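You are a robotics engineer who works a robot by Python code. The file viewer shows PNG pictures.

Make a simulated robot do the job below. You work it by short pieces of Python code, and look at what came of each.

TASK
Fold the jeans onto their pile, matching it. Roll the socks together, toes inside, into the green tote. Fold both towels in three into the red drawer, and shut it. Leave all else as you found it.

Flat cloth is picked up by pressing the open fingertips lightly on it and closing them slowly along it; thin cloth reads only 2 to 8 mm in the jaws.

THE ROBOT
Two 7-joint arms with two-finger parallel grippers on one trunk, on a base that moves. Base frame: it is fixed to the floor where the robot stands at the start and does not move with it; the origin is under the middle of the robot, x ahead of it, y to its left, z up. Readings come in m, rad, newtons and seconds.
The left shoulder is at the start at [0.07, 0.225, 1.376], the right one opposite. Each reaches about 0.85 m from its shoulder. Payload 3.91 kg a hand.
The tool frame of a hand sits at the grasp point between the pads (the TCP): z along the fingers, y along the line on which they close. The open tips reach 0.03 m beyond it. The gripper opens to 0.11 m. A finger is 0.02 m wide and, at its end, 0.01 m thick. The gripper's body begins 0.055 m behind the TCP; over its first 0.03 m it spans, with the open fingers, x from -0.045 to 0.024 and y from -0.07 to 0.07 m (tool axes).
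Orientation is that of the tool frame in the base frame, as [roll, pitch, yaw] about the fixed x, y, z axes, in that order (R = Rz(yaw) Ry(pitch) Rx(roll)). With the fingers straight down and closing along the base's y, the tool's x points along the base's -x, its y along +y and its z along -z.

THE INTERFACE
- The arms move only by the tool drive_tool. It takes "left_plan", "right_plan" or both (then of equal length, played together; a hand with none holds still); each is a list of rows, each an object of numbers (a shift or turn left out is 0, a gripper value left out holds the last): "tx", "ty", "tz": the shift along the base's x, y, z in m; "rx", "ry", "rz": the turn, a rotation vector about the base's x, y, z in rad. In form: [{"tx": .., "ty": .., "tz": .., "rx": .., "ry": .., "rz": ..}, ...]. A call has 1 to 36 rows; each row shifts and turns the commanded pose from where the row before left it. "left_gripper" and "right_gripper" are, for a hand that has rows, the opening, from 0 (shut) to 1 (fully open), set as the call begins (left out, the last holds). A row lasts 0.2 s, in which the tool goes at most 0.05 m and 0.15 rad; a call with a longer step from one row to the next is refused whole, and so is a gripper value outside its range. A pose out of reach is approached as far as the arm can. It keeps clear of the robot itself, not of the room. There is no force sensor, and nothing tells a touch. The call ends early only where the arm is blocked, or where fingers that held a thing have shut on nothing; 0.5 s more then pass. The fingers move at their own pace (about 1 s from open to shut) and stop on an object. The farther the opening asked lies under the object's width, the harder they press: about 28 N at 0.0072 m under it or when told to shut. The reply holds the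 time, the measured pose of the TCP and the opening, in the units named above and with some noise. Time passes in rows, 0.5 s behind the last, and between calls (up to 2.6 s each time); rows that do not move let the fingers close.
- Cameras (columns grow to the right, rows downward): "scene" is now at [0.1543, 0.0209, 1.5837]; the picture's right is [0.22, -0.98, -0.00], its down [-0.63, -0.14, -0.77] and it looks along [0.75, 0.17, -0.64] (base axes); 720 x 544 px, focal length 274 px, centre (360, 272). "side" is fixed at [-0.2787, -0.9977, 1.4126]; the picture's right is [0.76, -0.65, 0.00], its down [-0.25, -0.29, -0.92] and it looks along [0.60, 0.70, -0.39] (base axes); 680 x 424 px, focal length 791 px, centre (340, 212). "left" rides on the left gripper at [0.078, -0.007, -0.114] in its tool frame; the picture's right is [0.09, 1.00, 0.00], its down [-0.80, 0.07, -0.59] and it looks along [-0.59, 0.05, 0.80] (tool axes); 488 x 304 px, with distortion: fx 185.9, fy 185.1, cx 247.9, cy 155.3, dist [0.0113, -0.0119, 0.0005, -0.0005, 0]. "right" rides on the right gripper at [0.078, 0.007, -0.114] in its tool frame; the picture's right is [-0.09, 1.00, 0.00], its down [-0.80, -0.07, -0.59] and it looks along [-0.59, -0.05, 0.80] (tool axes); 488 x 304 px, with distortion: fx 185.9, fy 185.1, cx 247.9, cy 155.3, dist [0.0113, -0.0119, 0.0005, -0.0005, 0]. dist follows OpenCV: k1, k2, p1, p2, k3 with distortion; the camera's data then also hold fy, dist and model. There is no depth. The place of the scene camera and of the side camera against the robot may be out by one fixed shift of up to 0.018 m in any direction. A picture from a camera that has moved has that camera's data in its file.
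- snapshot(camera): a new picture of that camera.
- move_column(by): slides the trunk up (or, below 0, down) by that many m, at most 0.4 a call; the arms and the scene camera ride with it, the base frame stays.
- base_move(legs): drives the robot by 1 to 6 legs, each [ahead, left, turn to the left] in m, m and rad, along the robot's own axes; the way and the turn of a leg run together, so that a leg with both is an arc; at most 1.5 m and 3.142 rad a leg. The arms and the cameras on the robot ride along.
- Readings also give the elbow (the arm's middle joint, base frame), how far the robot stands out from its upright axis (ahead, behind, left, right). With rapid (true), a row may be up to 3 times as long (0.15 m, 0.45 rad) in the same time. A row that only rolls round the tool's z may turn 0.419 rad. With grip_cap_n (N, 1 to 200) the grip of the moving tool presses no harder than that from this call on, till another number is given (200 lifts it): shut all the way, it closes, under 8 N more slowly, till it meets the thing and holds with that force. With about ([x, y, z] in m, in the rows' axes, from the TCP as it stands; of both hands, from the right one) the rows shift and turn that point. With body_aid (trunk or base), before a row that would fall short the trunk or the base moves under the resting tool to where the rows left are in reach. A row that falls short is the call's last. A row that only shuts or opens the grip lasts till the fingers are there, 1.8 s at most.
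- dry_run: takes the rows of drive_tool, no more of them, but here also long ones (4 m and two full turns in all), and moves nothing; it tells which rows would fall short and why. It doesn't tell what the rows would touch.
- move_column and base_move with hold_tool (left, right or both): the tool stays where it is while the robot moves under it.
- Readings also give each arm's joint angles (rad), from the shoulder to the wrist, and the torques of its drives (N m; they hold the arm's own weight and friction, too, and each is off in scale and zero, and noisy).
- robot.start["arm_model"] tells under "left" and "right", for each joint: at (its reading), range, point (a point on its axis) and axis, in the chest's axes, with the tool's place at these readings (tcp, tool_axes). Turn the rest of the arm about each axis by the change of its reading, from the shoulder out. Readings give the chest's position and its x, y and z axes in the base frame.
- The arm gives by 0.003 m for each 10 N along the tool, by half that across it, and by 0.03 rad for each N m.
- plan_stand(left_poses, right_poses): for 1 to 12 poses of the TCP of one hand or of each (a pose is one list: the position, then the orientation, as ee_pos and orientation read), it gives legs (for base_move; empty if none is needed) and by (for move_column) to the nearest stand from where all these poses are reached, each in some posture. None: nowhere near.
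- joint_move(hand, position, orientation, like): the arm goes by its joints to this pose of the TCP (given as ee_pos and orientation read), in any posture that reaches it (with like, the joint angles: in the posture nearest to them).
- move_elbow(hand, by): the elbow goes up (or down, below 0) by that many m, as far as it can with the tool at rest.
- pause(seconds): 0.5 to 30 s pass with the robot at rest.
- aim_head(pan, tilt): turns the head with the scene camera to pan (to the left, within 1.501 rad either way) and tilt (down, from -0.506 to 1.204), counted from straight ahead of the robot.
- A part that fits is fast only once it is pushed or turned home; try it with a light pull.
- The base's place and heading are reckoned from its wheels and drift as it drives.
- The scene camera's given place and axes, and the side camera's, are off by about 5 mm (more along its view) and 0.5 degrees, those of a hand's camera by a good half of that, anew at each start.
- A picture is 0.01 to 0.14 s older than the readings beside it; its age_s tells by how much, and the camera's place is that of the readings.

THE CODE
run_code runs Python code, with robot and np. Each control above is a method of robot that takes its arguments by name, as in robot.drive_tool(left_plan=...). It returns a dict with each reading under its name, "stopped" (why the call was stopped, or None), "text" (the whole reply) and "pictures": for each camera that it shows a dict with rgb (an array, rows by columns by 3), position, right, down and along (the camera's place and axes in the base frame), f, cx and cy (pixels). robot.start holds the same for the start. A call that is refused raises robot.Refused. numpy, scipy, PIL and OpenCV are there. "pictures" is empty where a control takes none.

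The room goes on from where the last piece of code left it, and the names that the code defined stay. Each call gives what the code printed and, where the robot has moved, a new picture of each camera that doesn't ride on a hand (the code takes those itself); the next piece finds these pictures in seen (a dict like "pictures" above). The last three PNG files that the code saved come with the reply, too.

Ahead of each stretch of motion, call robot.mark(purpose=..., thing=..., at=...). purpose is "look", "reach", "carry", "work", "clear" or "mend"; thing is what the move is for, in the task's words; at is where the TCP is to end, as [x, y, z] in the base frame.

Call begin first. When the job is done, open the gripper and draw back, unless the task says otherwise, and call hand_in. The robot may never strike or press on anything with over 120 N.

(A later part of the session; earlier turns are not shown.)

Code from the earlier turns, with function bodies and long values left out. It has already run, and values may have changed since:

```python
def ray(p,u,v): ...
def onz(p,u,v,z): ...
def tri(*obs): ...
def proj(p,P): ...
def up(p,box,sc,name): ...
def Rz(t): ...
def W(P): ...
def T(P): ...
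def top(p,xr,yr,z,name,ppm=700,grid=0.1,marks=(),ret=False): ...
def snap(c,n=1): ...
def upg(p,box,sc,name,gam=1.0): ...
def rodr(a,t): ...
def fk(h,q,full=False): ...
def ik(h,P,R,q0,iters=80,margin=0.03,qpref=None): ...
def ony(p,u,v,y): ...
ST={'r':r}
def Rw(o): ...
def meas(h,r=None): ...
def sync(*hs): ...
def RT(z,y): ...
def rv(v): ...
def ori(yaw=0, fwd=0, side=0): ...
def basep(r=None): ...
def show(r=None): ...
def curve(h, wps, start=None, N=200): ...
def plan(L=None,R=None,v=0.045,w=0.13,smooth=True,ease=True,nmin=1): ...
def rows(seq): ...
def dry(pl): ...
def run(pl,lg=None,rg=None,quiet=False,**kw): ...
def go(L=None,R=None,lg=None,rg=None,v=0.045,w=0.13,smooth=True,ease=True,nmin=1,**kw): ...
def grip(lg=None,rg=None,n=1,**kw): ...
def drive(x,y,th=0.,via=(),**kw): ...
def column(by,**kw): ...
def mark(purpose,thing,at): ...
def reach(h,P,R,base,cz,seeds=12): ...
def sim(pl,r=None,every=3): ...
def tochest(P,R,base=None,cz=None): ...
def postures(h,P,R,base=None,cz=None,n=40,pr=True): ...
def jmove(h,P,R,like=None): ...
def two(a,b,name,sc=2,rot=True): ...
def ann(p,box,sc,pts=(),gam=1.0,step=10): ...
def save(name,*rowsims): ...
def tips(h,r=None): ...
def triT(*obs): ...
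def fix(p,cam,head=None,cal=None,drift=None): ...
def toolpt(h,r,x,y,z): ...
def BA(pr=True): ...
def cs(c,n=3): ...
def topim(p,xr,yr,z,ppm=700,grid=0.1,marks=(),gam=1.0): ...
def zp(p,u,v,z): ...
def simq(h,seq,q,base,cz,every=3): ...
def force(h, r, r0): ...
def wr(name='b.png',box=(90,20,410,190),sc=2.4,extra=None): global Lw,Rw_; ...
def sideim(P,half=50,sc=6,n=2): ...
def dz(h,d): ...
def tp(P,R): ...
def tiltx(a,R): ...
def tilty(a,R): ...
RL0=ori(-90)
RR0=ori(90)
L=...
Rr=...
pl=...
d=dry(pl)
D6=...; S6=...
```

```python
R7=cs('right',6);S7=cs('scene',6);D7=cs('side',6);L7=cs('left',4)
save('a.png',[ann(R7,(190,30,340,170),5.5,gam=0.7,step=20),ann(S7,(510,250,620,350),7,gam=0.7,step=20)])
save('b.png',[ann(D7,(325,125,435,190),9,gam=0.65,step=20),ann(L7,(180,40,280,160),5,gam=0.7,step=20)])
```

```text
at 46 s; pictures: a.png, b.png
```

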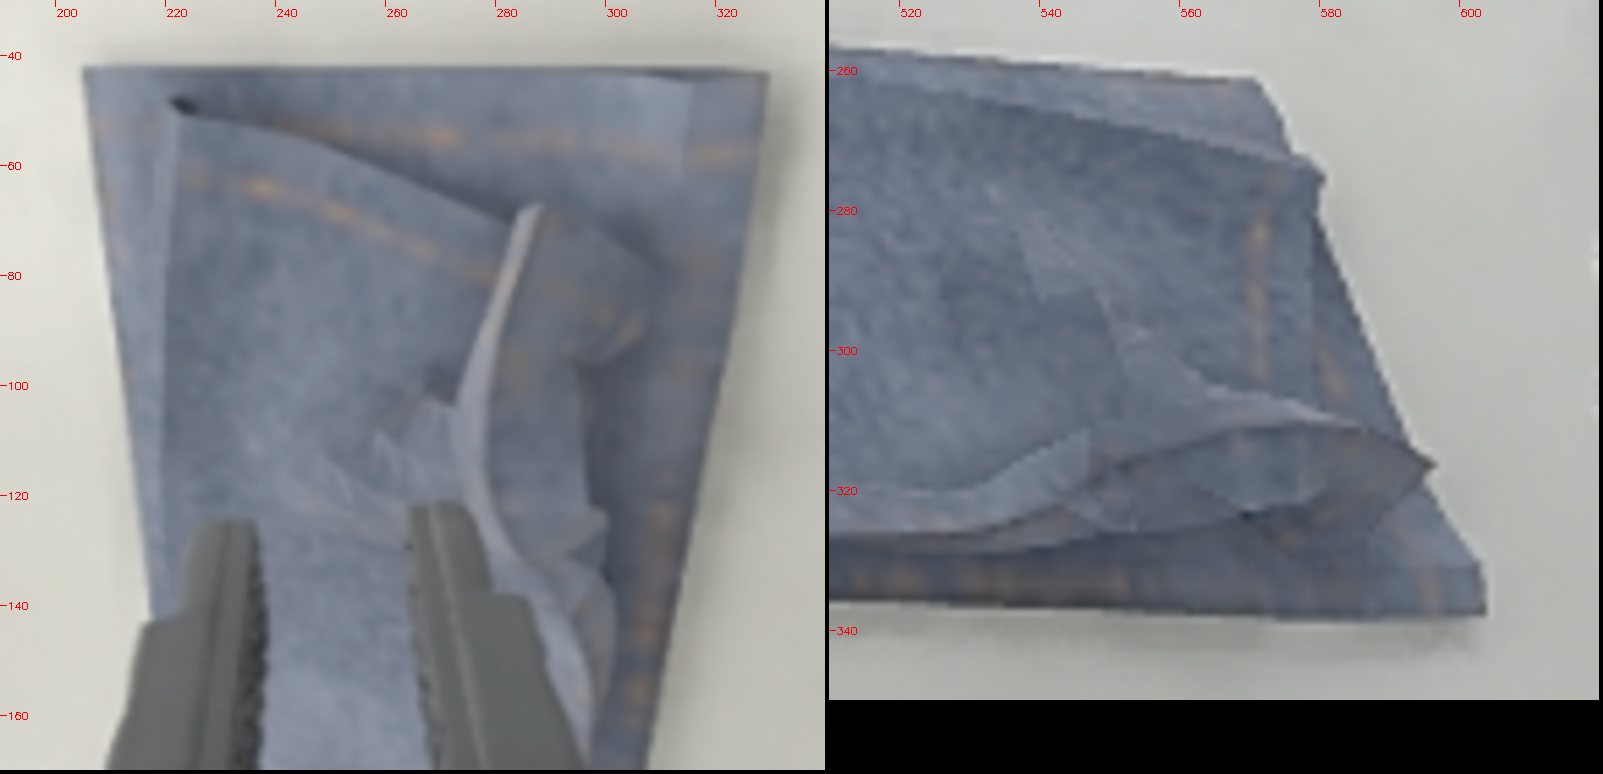

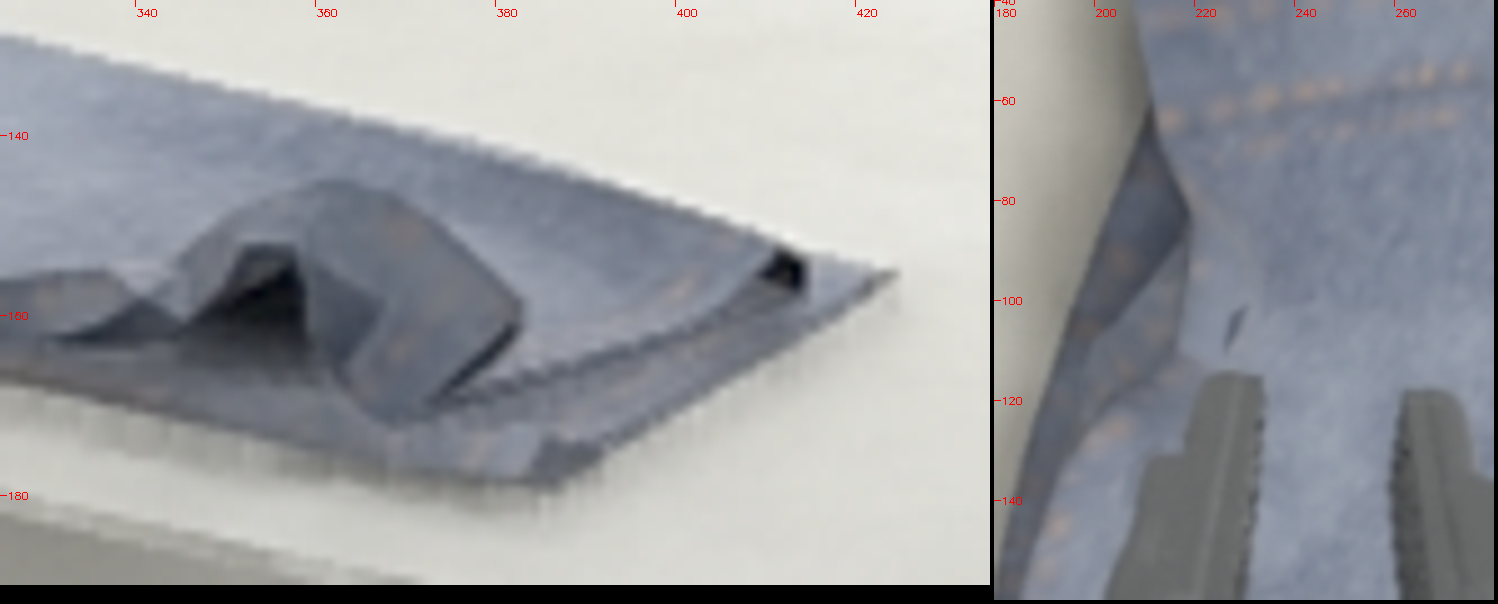

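```python
print('tip',*triT((R7,288,67),(S7,596.5,316),(D7,383,159.5)), *triT((R7,288,67),(S7,596.5,316)))
print('upper inner',*triT((R7,221.5,47.5),(S7,581,275.5)))
print('lower outer',*triT((R7,330,43),(S7,604,337.5)), zp(R7,330,43,0.826),zp(S7,604,337.5,0.826),zp(D7,387,179.5,0.826))
print('lower inner',*triT((R7,205,42),(S7,570.5,261.5)), zp(R7,205,42,0.826),zp(S7,570.5,261.5,0.826),zp(D7,424.5,155,0.826))
print('fin top',*triT((R7,274,112),(S7,570,310.5)))
print('fin foot',zp(R7,309,84,0.83),zp(D7,369,171.5,0.83))
save('a.png',[topim(R7,(0.72,0.98),(-0.2,0.02),0.83,2500,0.02,gam=0.7),topim(R7,(0.72,0.98),(-0.2,0.02),0.86,2500,0.02,gam=0.7)])
```

```text
tip [ 0.8054 -0.1313  0.8567] [0.0019, 0.0018, 0.0001] [ 0.8053 -0.1313  0.857 ] [0.0019, 0.0019]
upper inner [ 0.9072 -0.1511  0.8432] [0.0023, 0.0023]
lower outer [ 0.7683 -0.1507  0.8298] [0.0013, 0.0013] [ 0.7703 -0.1501  0.826 ] [ 0.7681 -0.154   0.826 ] [ 0.7779 -0.1563  0.826 ]
lower inner [ 0.9538 -0.1571  0.8248] [0.0007, 0.0007] [ 0.9536 -0.1573  0.826 ] [ 0.9523 -0.1555  0.826 ] [ 0.958  -0.1543  0.826 ]
fin top [ 0.8172 -0.077   0.8647] [0.0044, 0.0044]
fin foot [ 0.788  -0.1051  0.83  ] [ 0.7905 -0.1068  0.83  ]
at 46 s; pictures: a.png
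```

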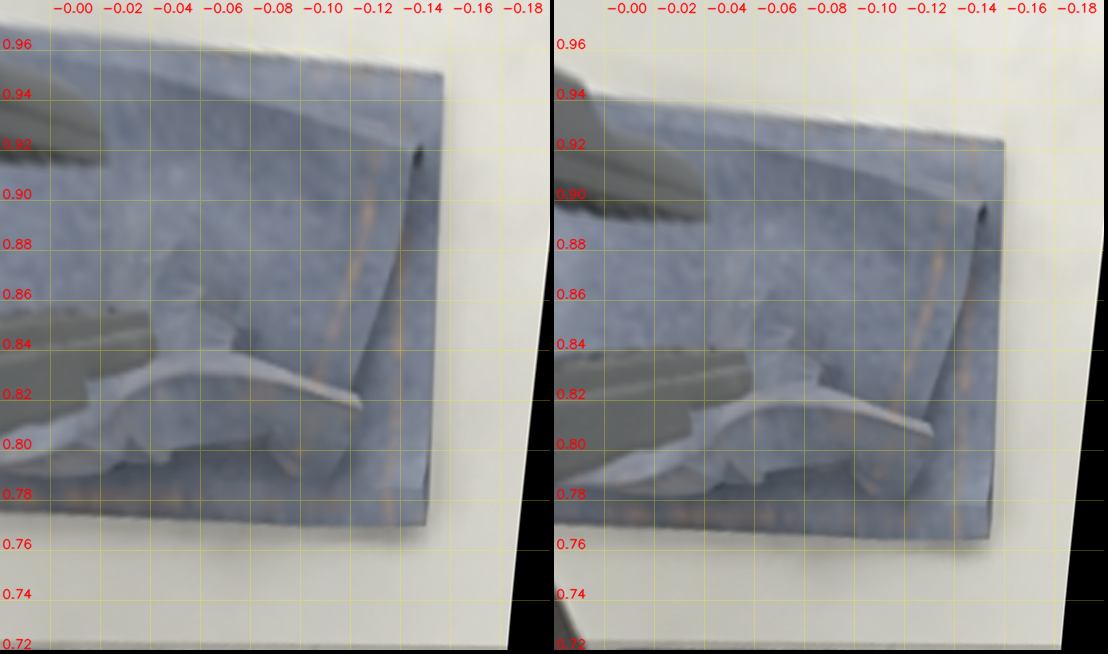

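```python
pl=plan(R=[tp([0.803,-0.113,0.89],tiltx(5,RR0)),tp([0.803,-0.114,0.841],RR0)],v=0.03,w=0.12);d=dry(pl)
mark('mend','jeans',[0.803,-0.114,0.871])
if 'every row' in d['text']:
    run(pl,rg=0.042)
    grip(rg=0,grip_cap_n=9)
    wr(extra=sideim([0.8,-0.1,0.85]))
```

```text
DRY 8 rows: every row is in reach
t 48.5 stopped None base [ 0.4762  0.3459 -0.0016] chest z 1.2208
  left [0.8131 0.7996 0.9753] err [ 0.3263 -0.3604  0.7254] aerr 0.002 open 0.0216 z [ 0.575  -0.0002 -0.8182] y [ 0.8182 -0.0003  0.575 ]
     q [1.613, 2.264, -1.712, 2.351, -0.895, -0.131, 0.019] tau [-0.24, -1.33, 7.1, 0.11, 1.16, 0.04, -0.05] elb [0.3745 0.8166 1.211 ]
  right [ 0.8029 -0.1146  0.8711] err [-0.1004 -0.5872  0.1   ] aerr 0.003 open 0.0422 z [-0.0004  0.002  -1.    ] y [-1.      0.0018  0.0004]
     q [1.154, 1.672, -1.48, 1.948, -1.251, -0.079, 0.262] tau [7.83, 6.23, 6.58, 1.36, -0.22, 0.11, -0.1] elb [ 0.5374 -0.1778  1.227 ]
t 52.3 stopped None base [ 0.4762  0.3459 -0.0016] chest z 1.2208
  left [0.8132 0.7996 0.9752] err [ 0.4216 -0.391   0.6254] aerr 0.002 open 0.0216 z [ 0.575  -0.0002 -0.8182] y [ 0.8182 -0.0003  0.575 ]
     q [1.613, 2.264, -1.712, 2.351, -0.895, -0.131, 0.019] tau [-0.3, -1.22, 7.43, 0.1, 1.19, 0.04, -0.07] elb [0.3745 0.8166 1.211 ]
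  right [ 0.8036 -0.1142  0.8708] err [ 0.559  -0.1687 -0.2   ] aerr 0.006 open 0.0033 z [ 0.0036  0.004  -1.    ] y [-1.      0.0018 -0.0036]
     q [1.15, 1.672, -1.478, 1.948, -1.246, -0.079, 0.262] tau [6.72, 5.94, 6.54, 1.27, -0.08, 0.05, -0.12] elb [ 0.5374 -0.1778  1.227 ]
at 52 s; pictures: scene, side, b.png
```

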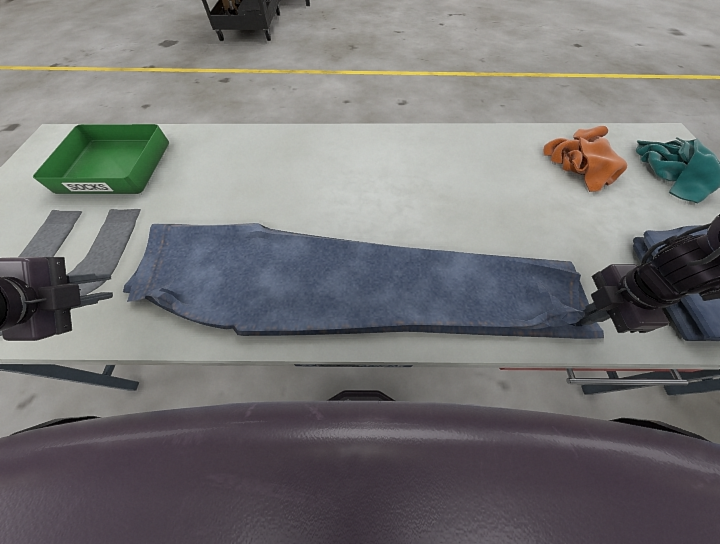

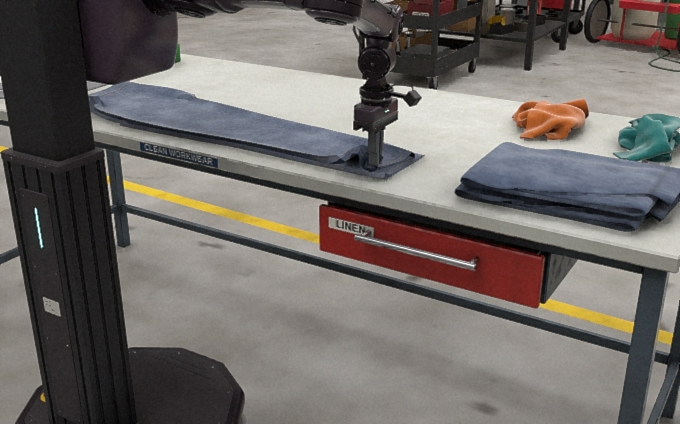

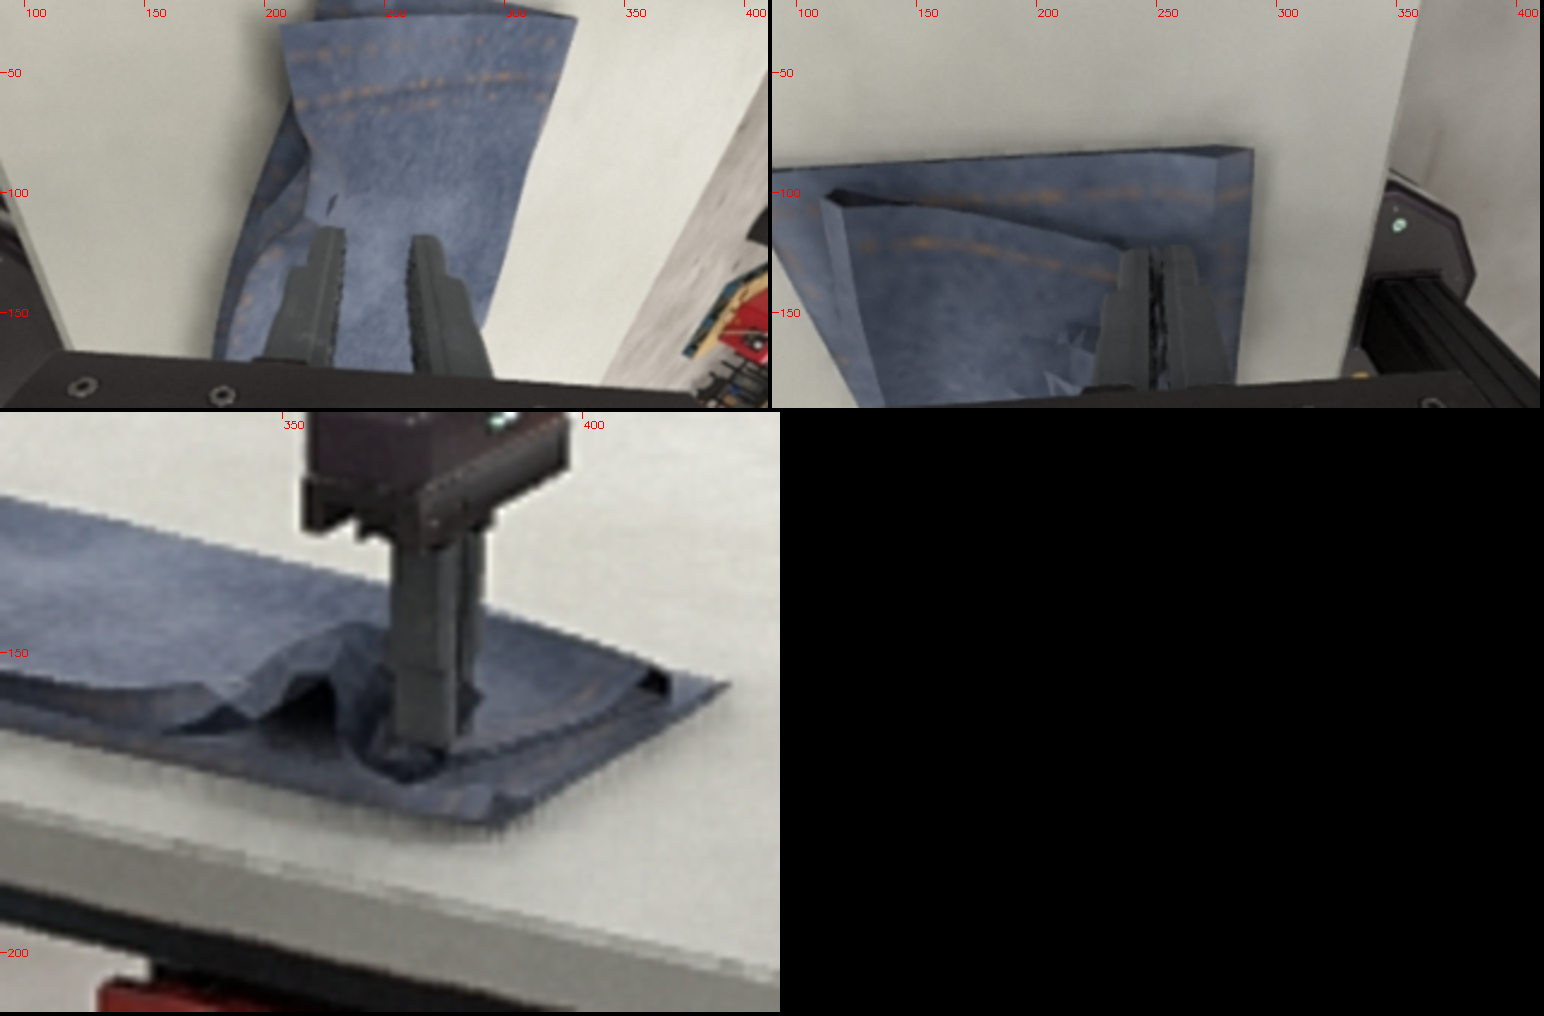

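```python
mark('mend','jeans',[0.78,-0.147,0.89])
go(R=[tp([0.805,-0.13,0.862],tiltx(15,RR0)),tp([0.802,-0.147,0.868],tiltx(35,RR0))],v=0.012,w=0.08)
def look(xr=(0.68,1.2),yr=(-0.35,1.05),z=0.835,ppm=1080,P=None,grid=0.05,gam=0.8,**kw):
    global S
    S=cs('scene');save('a.png',topim(S,xr,yr,z,ppm,grid,gam=gam))
    wr(extra=None if P is None else sideim(P,**kw))
look(P=[0.8,-0.1,0.85])
```

```text
t 54.8 stopped None base [ 0.4762  0.3459 -0.0016] chest z 1.2227
  left [0.813  0.8    0.9752] err [ 0.2276 -0.0136  0.6254] aerr 0.002 open 0.0216 z [ 0.575  -0.0002 -0.8182] y [ 0.8182 -0.0003  0.575 ]
     q [1.613, 2.26, -1.721, 2.347, -0.888, -0.134, 0.016] tau [-0.08, -0.45, 7.21, 0.33, 1.2, 0.08, -0.06] elb [0.3758 0.8173 1.213 ]
  right [ 0.7847 -0.1468  0.8923] err [-0.0986  0.2375 -0.2746] aerr 0.004 open 0.0033 z [ 0.5709 -0.0024 -0.821 ] y [-0.821  -0.0019 -0.5709]
     q [1.232, 2.187, -1.871, 2.173, -0.372, -0.07, -0.162] tau [0.26, 5.86, 6.75, 0.78, 1.06, -0.14, -0.06] elb [ 0.3965 -0.1325  1.27  ]
at 55 s; pictures: scene, side, a.png, b.png
```

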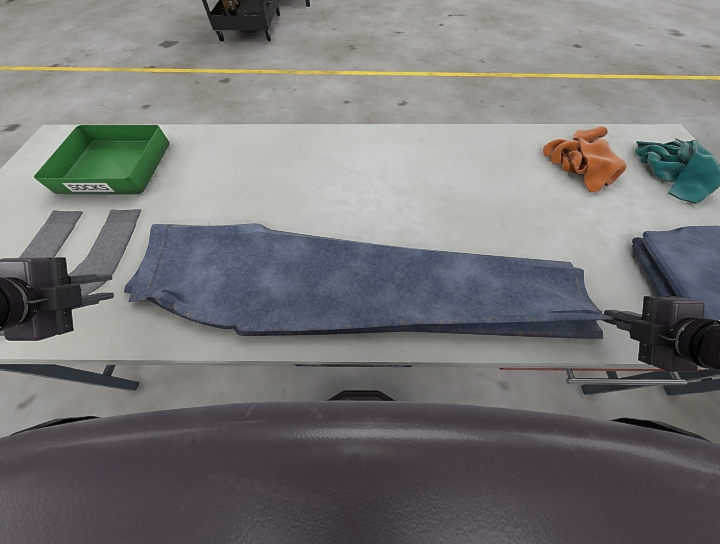

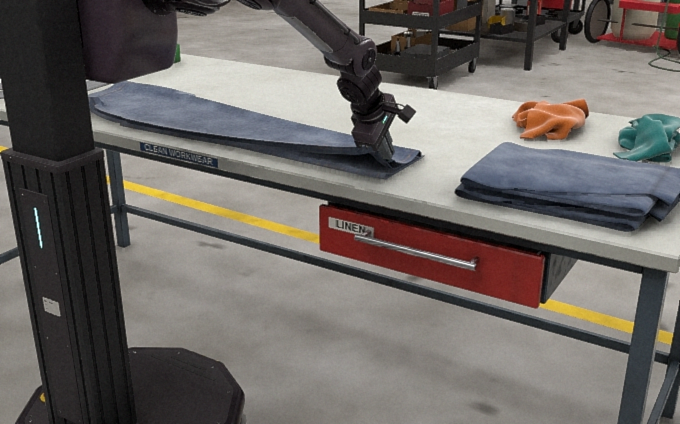

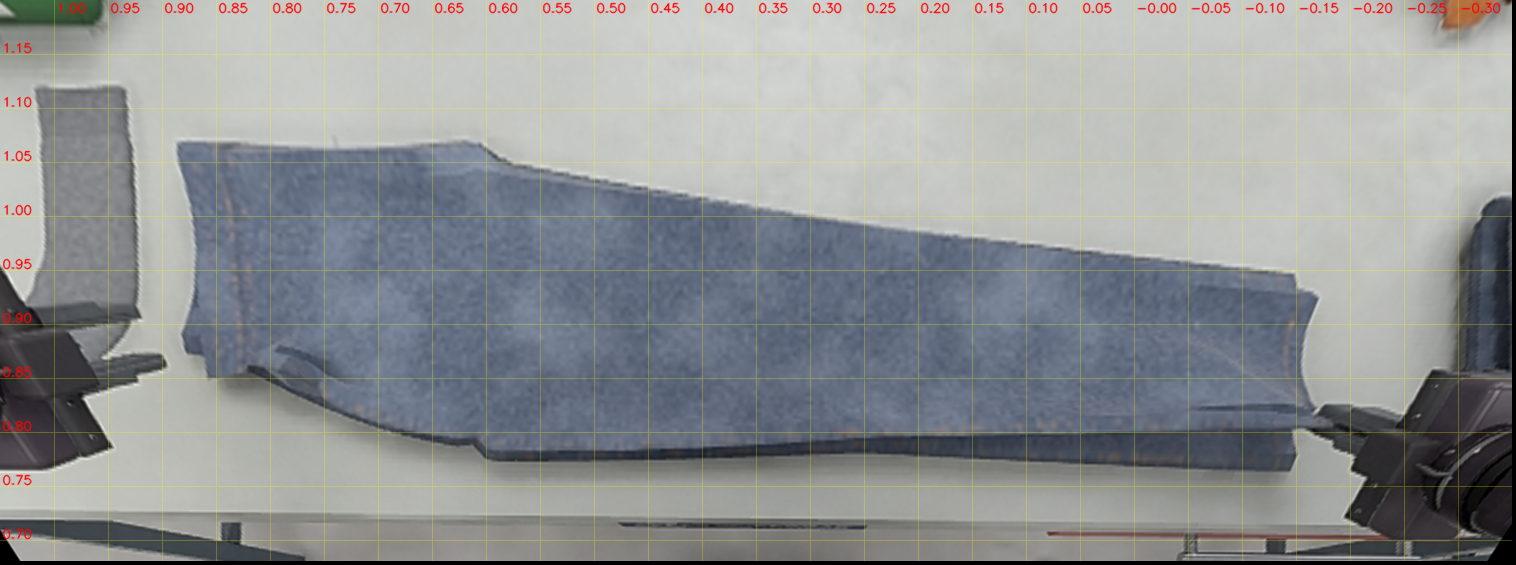

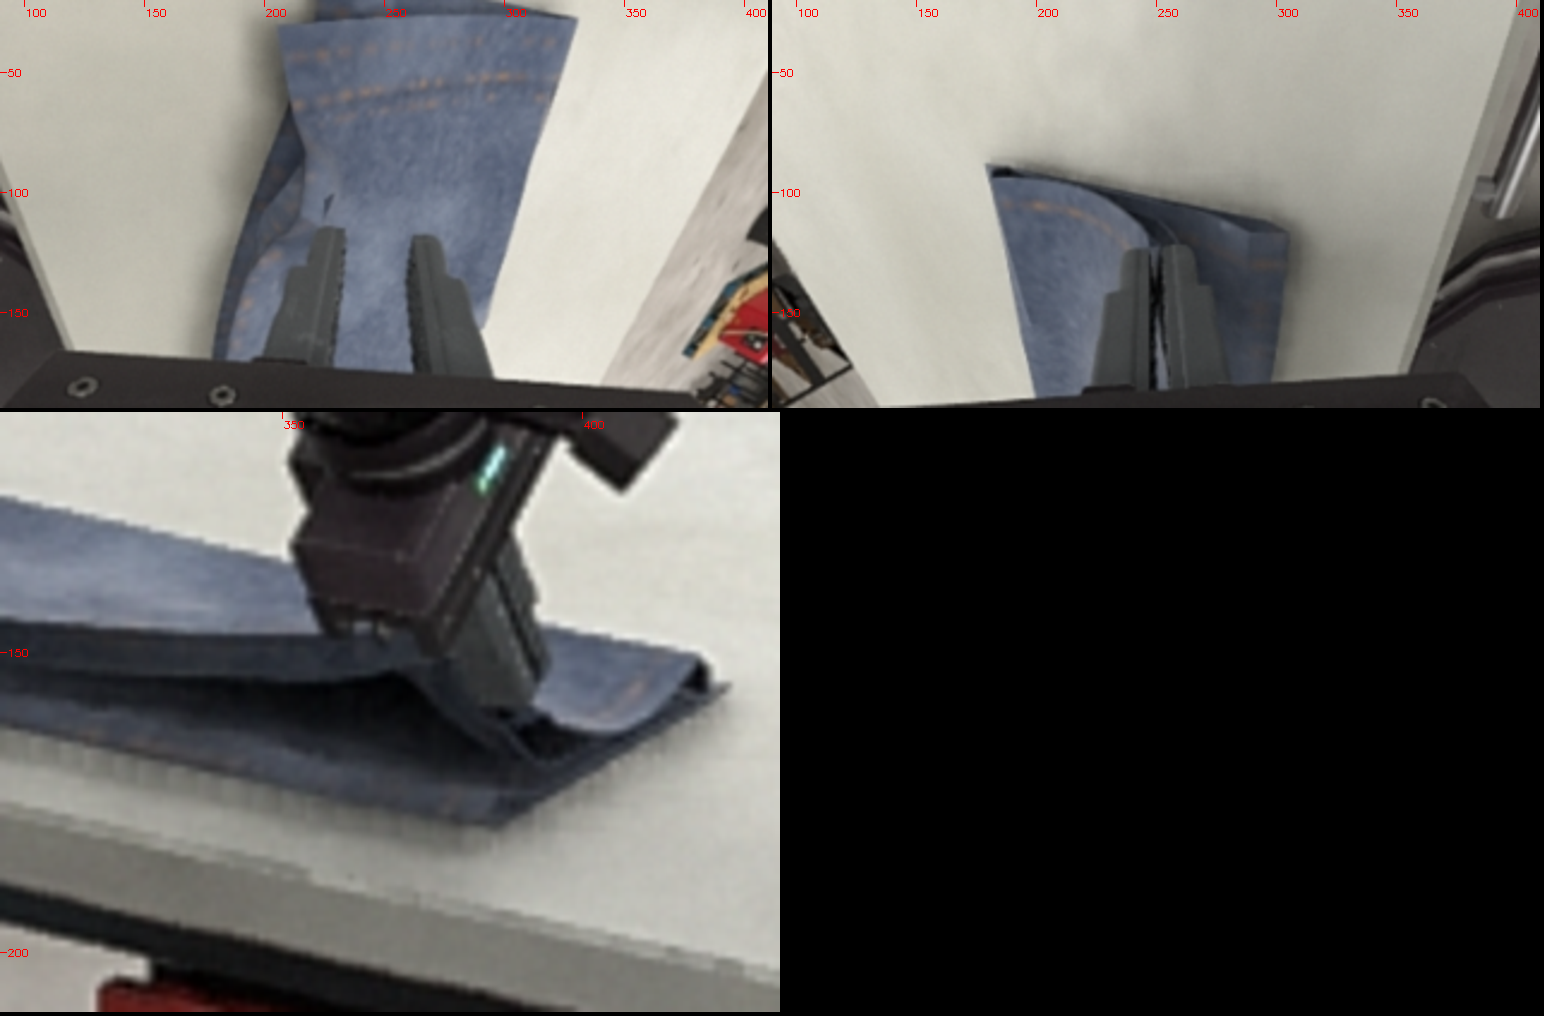

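```python
go(R=[tp([0.795,-0.141,0.845],tiltx(45,RR0))],v=0.012,w=0.08,quiet=True)
grip(rg=0.016,quiet=True)
mark('reach','jeans',[0.86,-0.14,0.93])
pl=plan(R=[tp([0.765,-0.143,0.865],tiltx(45,RR0)),tp([0.79,-0.145,0.92],tiltx(25,ori(60))),tp([0.86,-0.14,0.90],tilty(4,ori(0)))],v=0.035,w=0.13);d=dry(pl)
if 'every row' in d['text']:
    run(pl);look(P=[0.85,-0.12,0.85])
```

```text
DRY 17 rows: every row is in reach
t 62.0 stopped None base [ 0.4762  0.3459 -0.0016] chest z 1.2218
  left [0.813  0.7996 0.9753] err [ 0.2006 -0.4251  0.7254] aerr 0.002 open 0.0216 z [ 0.575  -0.0002 -0.8182] y [ 0.8182 -0.0003  0.575 ]
     q [1.613, 2.265, -1.717, 2.351, -0.892, -0.131, 0.016] tau [-0.53, -1.33, 7.21, 0.1, 1.17, 0.04, -0.02] elb [0.3745 0.8166 1.212 ]
  right [ 0.8604 -0.1424  0.9293] err [ 0.3549 -0.2855 -0.6269] aerr 0.003 open 0.0163 z [ 0.      0.0665 -0.9978] y [0.     0.9978 0.0665]
     q [-0.271, 1.85, -0.066, 1.758, -1.162, 0.265, 1.827] tau [9.38, 15.11, 6.9, -0.44, -0.23, 0.26, -0.07] elb [ 0.5872 -0.1664  1.295 ]
at 62 s; pictures: scene, side, a.png, b.png
```

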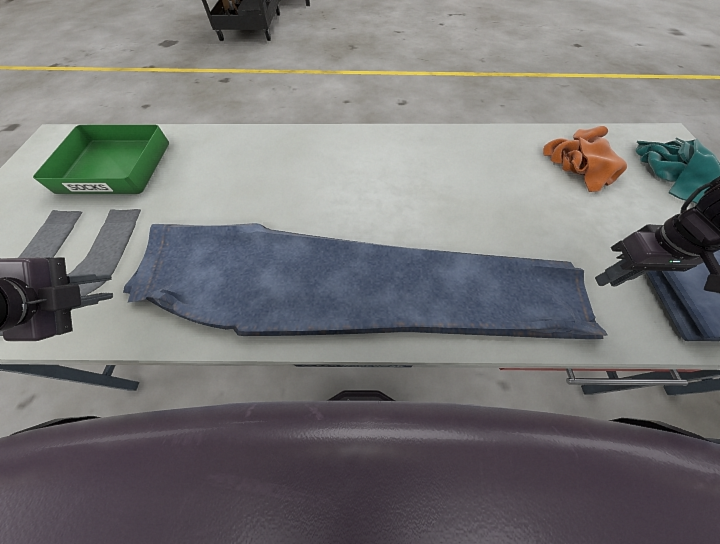

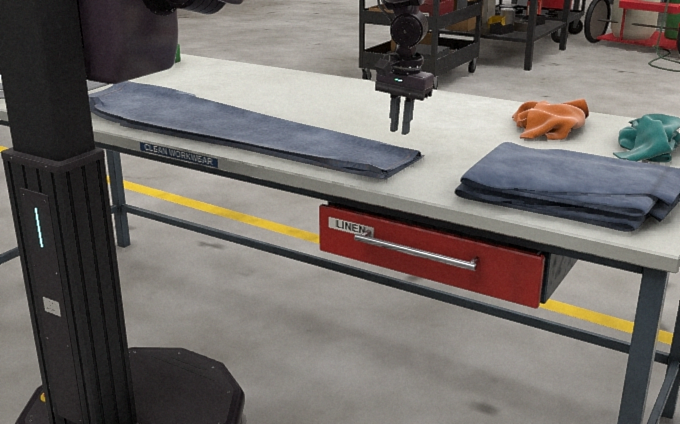

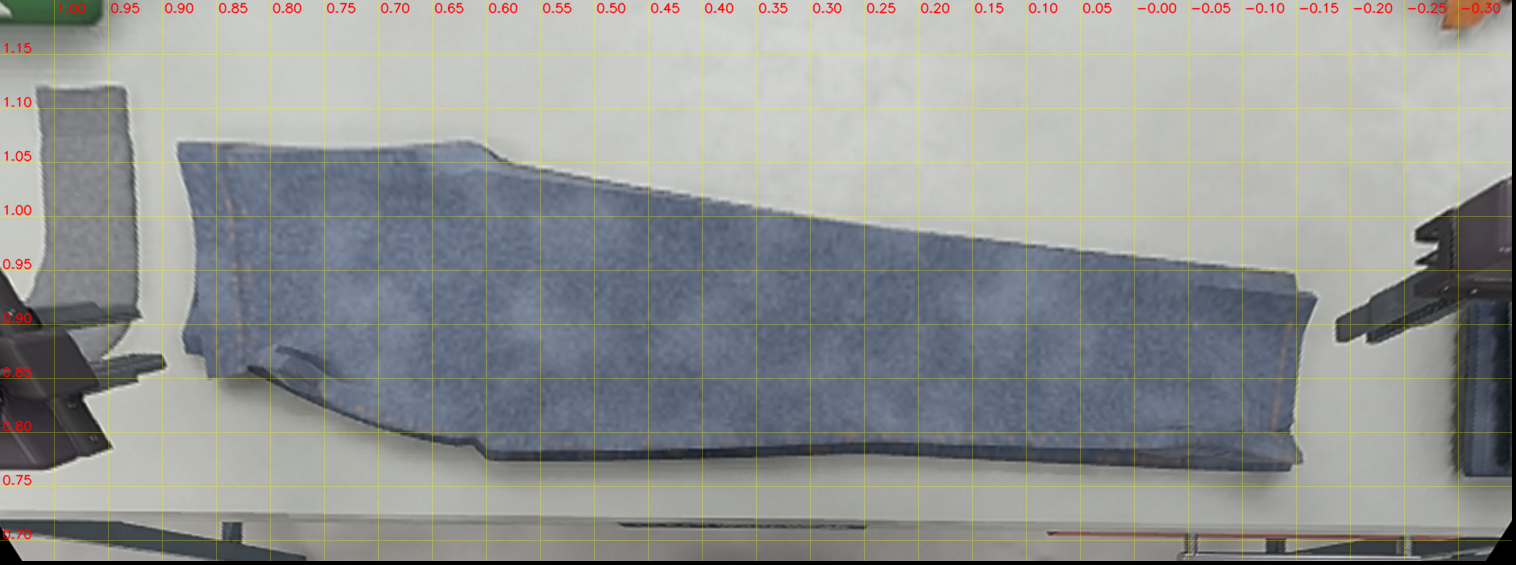

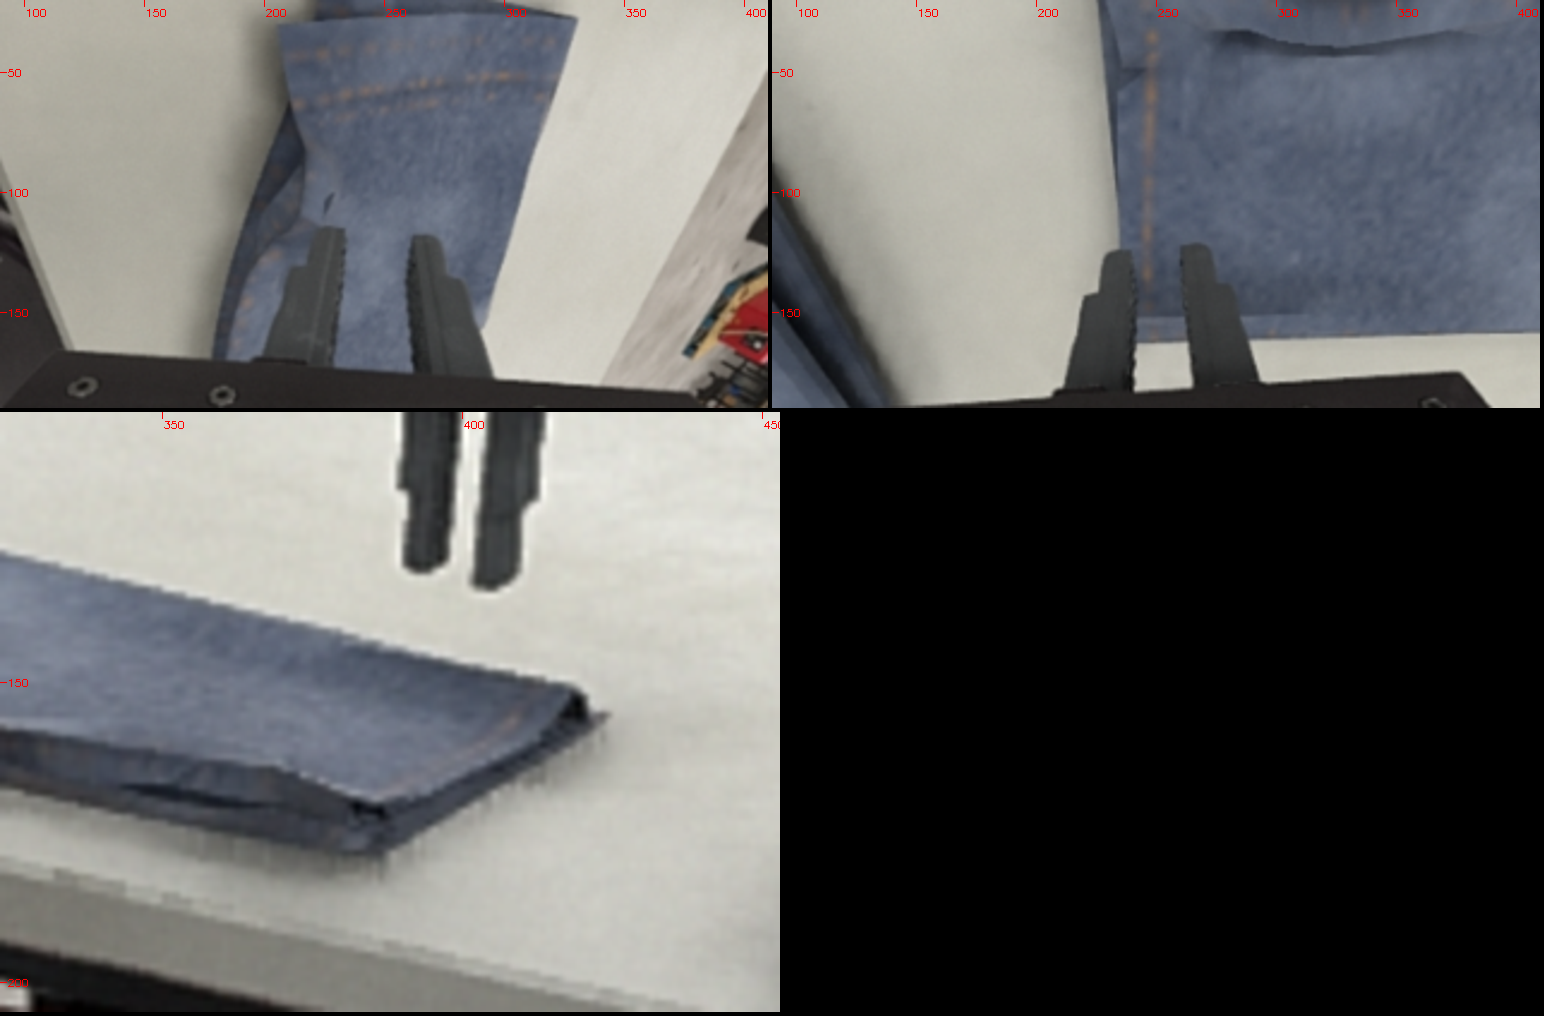

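```python
print(zp(Rw_,234,110,0.828),zp(Rw_,231,60,0.828))
save('c.png',topim(Rw_,(0.76,0.96),(-0.22,0.0),0.828,3000,0.02,gam=0.7))
Rh=tilty(4,ori(0))
mark('reach','jeans',[0.857,-0.134,0.853])
go(R=[tp([0.857,-0.133,0.85],Rh),tp([0.857,-0.133,0.835],Rh)],rg=0.056,v=0.02,quiet=True);r0=ST['r']
go(R=[tp([0.857,-0.133,0.8222],Rh)],v=0.007,ease=False)
print(force('right',ST['r'],r0),[t.round(4) for t in tips('right')])
wr(extra=sideim([0.85,-0.12,0.85]))
```

```text
[ 0.8668 -0.1555  0.828 ] [ 0.8125 -0.1512  0.828 ]
t 64.3 stopped None base [ 0.4762  0.3459 -0.0016] chest z 1.2219
  left [0.8129 0.8    0.9751] err [0.1324 0.0169 0.5254] aerr 0.002 open 0.0216 z [ 0.575  -0.0002 -0.8182] y [ 0.8182 -0.0003  0.575 ]
     q [1.613, 2.265, -1.717, 2.349, -0.89, -0.133, 0.016] tau [-0.34, -1.11, 6.94, 0.38, 1.23, 0.06, -0.07] elb [0.3745 0.8166 1.212 ]
  right [ 0.8576 -0.1351  0.8533] err [0.5538 0.0203 1.1731] aerr 0.000 open 0.0561 z [ 0.      0.0695 -0.9976] y [0.     0.9976 0.0695]
     q [-0.674, 1.855, 0.103, 1.71, -0.937, 0.208, 1.868] tau [9.34, 10.89, 5.23, -0.17, -0.08, 0.07, -0.13] elb [ 0.616  -0.1652  1.277 ]
[-0.9548 -0.3546  4.9542] [array([ 0.8676, -0.161 ,  0.8214]), array([ 0.8676, -0.105 ,  0.8253]), array([ 0.8476, -0.161 ,  0.8214]), array([ 0.8476, -0.105 ,  0.8253])]
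at 64 s; pictures: scene, side, c.png, b.png
```

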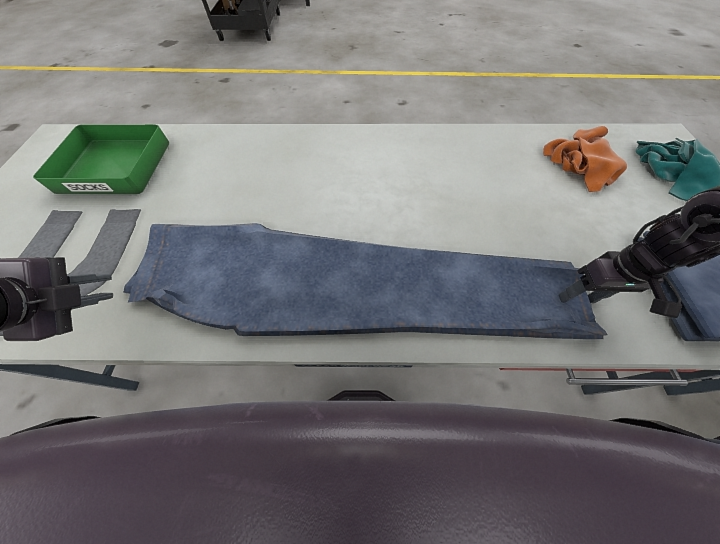

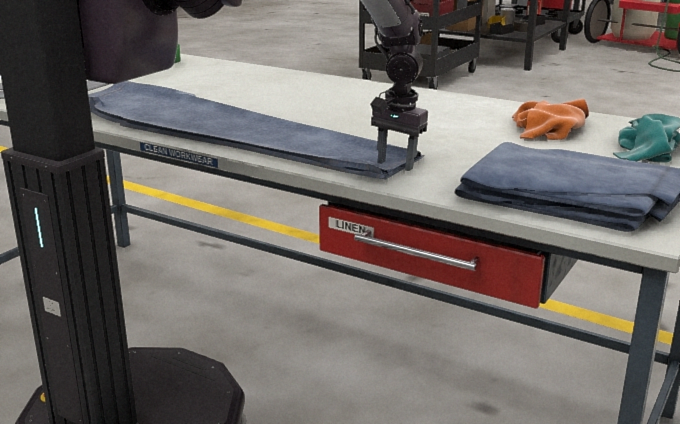

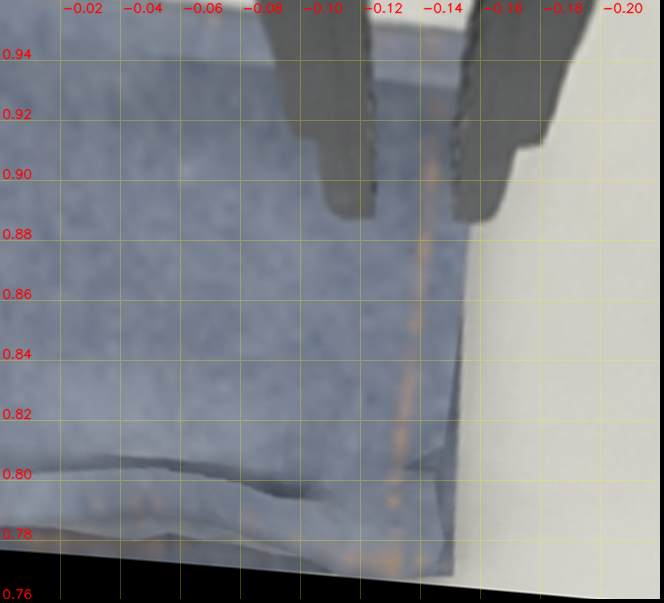

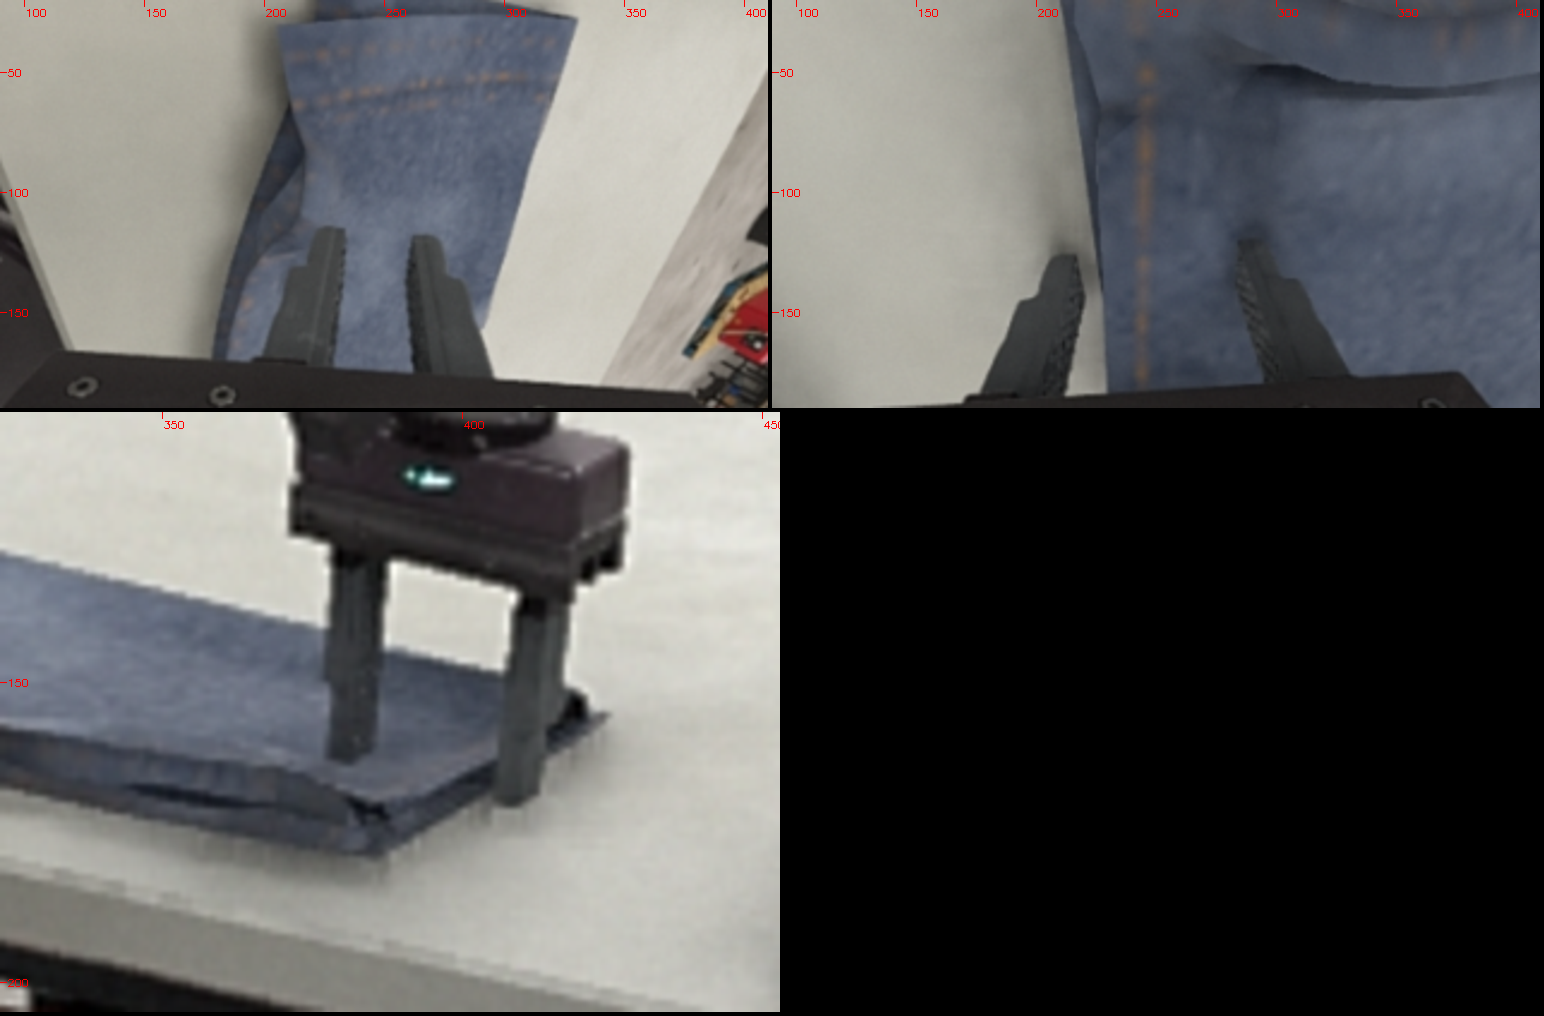

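```python
mark('work','jeans',[0.857,-0.112,0.852])
t0=ST['r']['t']
go(R=[tp([0.857,-0.111,0.8205],Rh)],rg=0,nmin=7,ease=False,grip_cap_n=7.5)
wr(extra=sideim([0.85,-0.12,0.85]))
```

```text
t 66.2 stopped None base [ 0.4762  0.3459 -0.0016] chest z 1.2219
  left [0.813 0.8   0.975] err [ 0.2276 -0.0136  0.4254] aerr 0.002 open 0.0216 z [ 0.575  -0.0002 -0.8182] y [ 0.8182 -0.0003  0.575 ]
     q [1.613, 2.264, -1.717, 2.349, -0.892, -0.133, 0.016] tau [-0.29, -1.09, 7.07, 0.27, 1.16, 0.07, -0.06] elb [0.3745 0.8166 1.212 ]
  right [ 0.8583 -0.1134  0.8535] err [ 1.3242 -0.2766  3.0731] aerr 0.007 open 0.0345 z [ 0.0071  0.0695 -0.9976] y [0.0015 0.9976 0.0695]
     q [-0.688, 1.861, 0.129, 1.77, -0.932, 0.175, 1.927] tau [8.21, 9.48, 4.63, 0.56, -0.08, 0.07, -0.07] elb [ 0.6182 -0.1648  1.278 ]
at 66 s; pictures: scene, side, b.png
```

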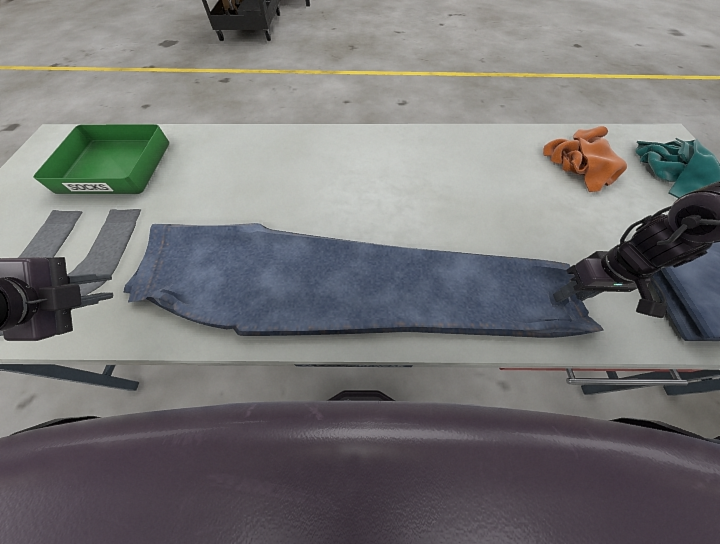

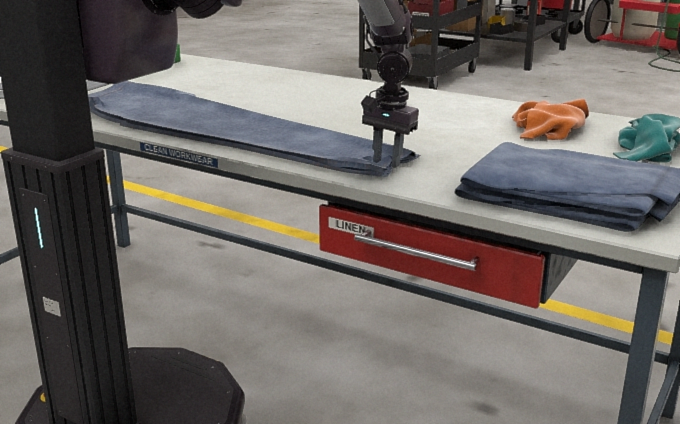

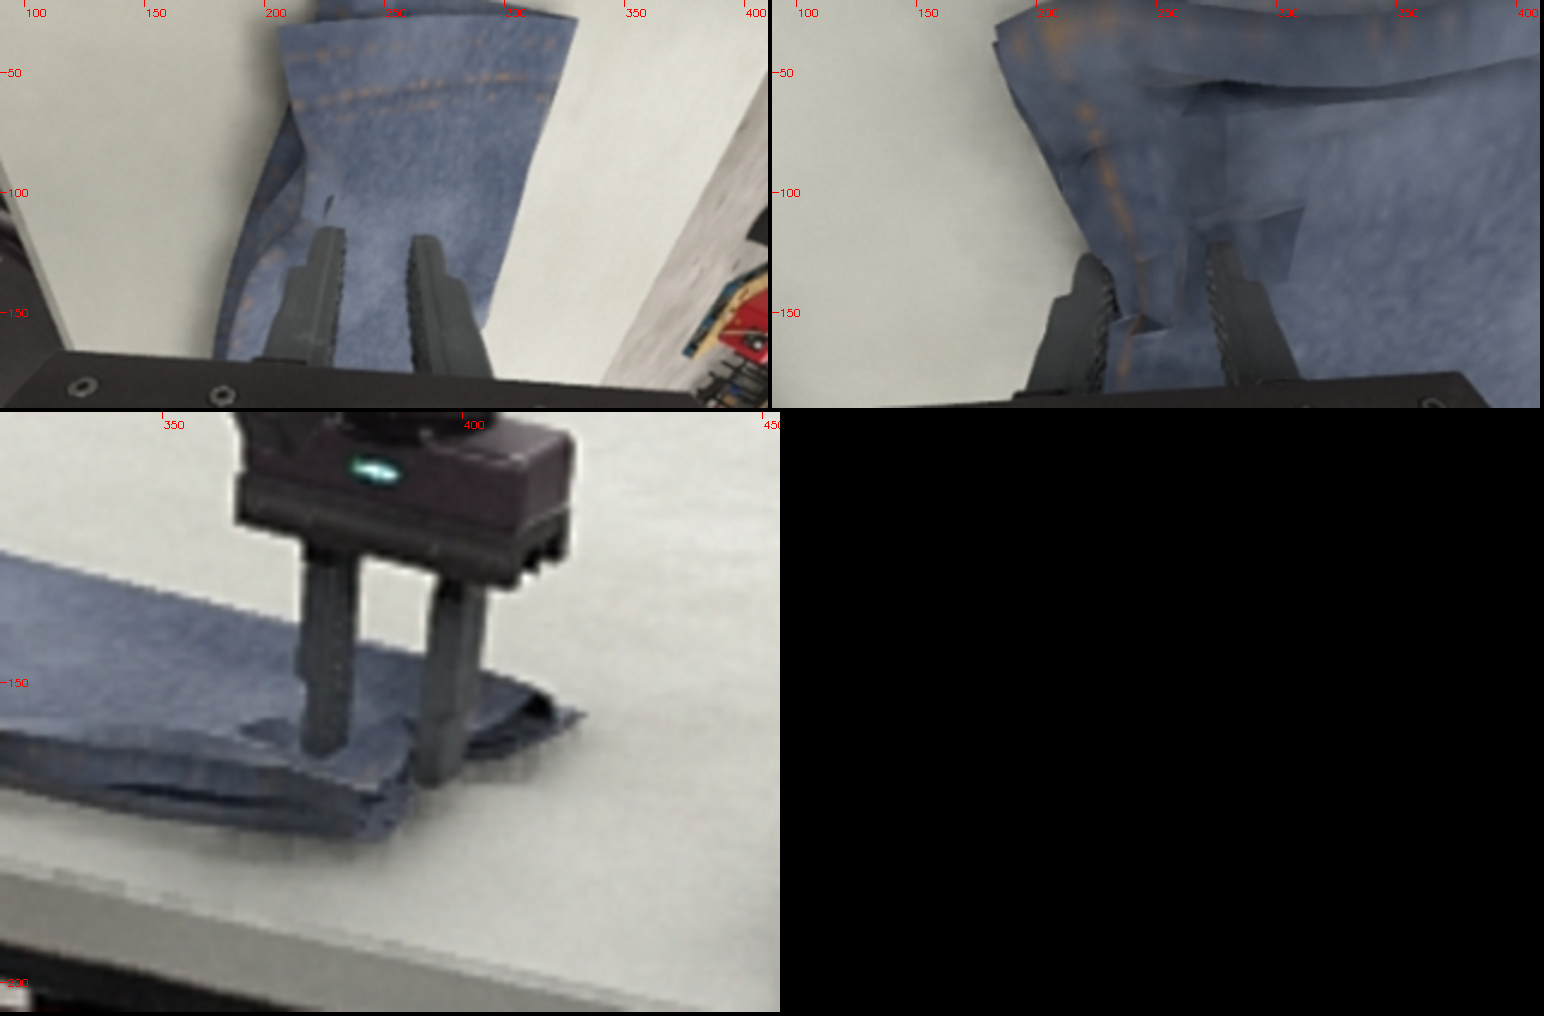

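```python
go(R=[tp([0.857,-0.111,0.822],Rh)],rg=0,nmin=5,ease=False,grip_cap_n=16)
wr(extra=sideim([0.85,-0.12,0.85]))
```

```text
t 67.8 stopped None base [ 0.4763  0.3458 -0.0016] chest z 1.2218
  left [0.8131 0.7998 0.9752] err [ 0.2617 -0.2346  0.6254] aerr 0.002 open 0.0216 z [ 0.575  -0.0002 -0.8182] y [ 0.8182 -0.0003  0.575 ]
     q [1.613, 2.264, -1.717, 2.349, -0.892, -0.133, 0.016] tau [-0.12, -0.37, 7.12, 0.62, 1.15, 0.08, -0.05] elb [0.3745 0.8166 1.212 ]
  right [ 0.8582 -0.1137  0.8543] err [ 1.2325 -0.5622  2.3731] aerr 0.008 open 0.0057 z [ 0.0071  0.0675 -0.9977] y [0.0015 0.9977 0.0675]
     q [-0.681, 1.859, 0.127, 1.772, -0.935, 0.171, 1.925] tau [8.69, 9.6, 3.83, 1.06, -0.34, 0.3, -0.04] elb [ 0.6172 -0.1645  1.277 ]
at 68 s; pictures: scene, side, b.png
```

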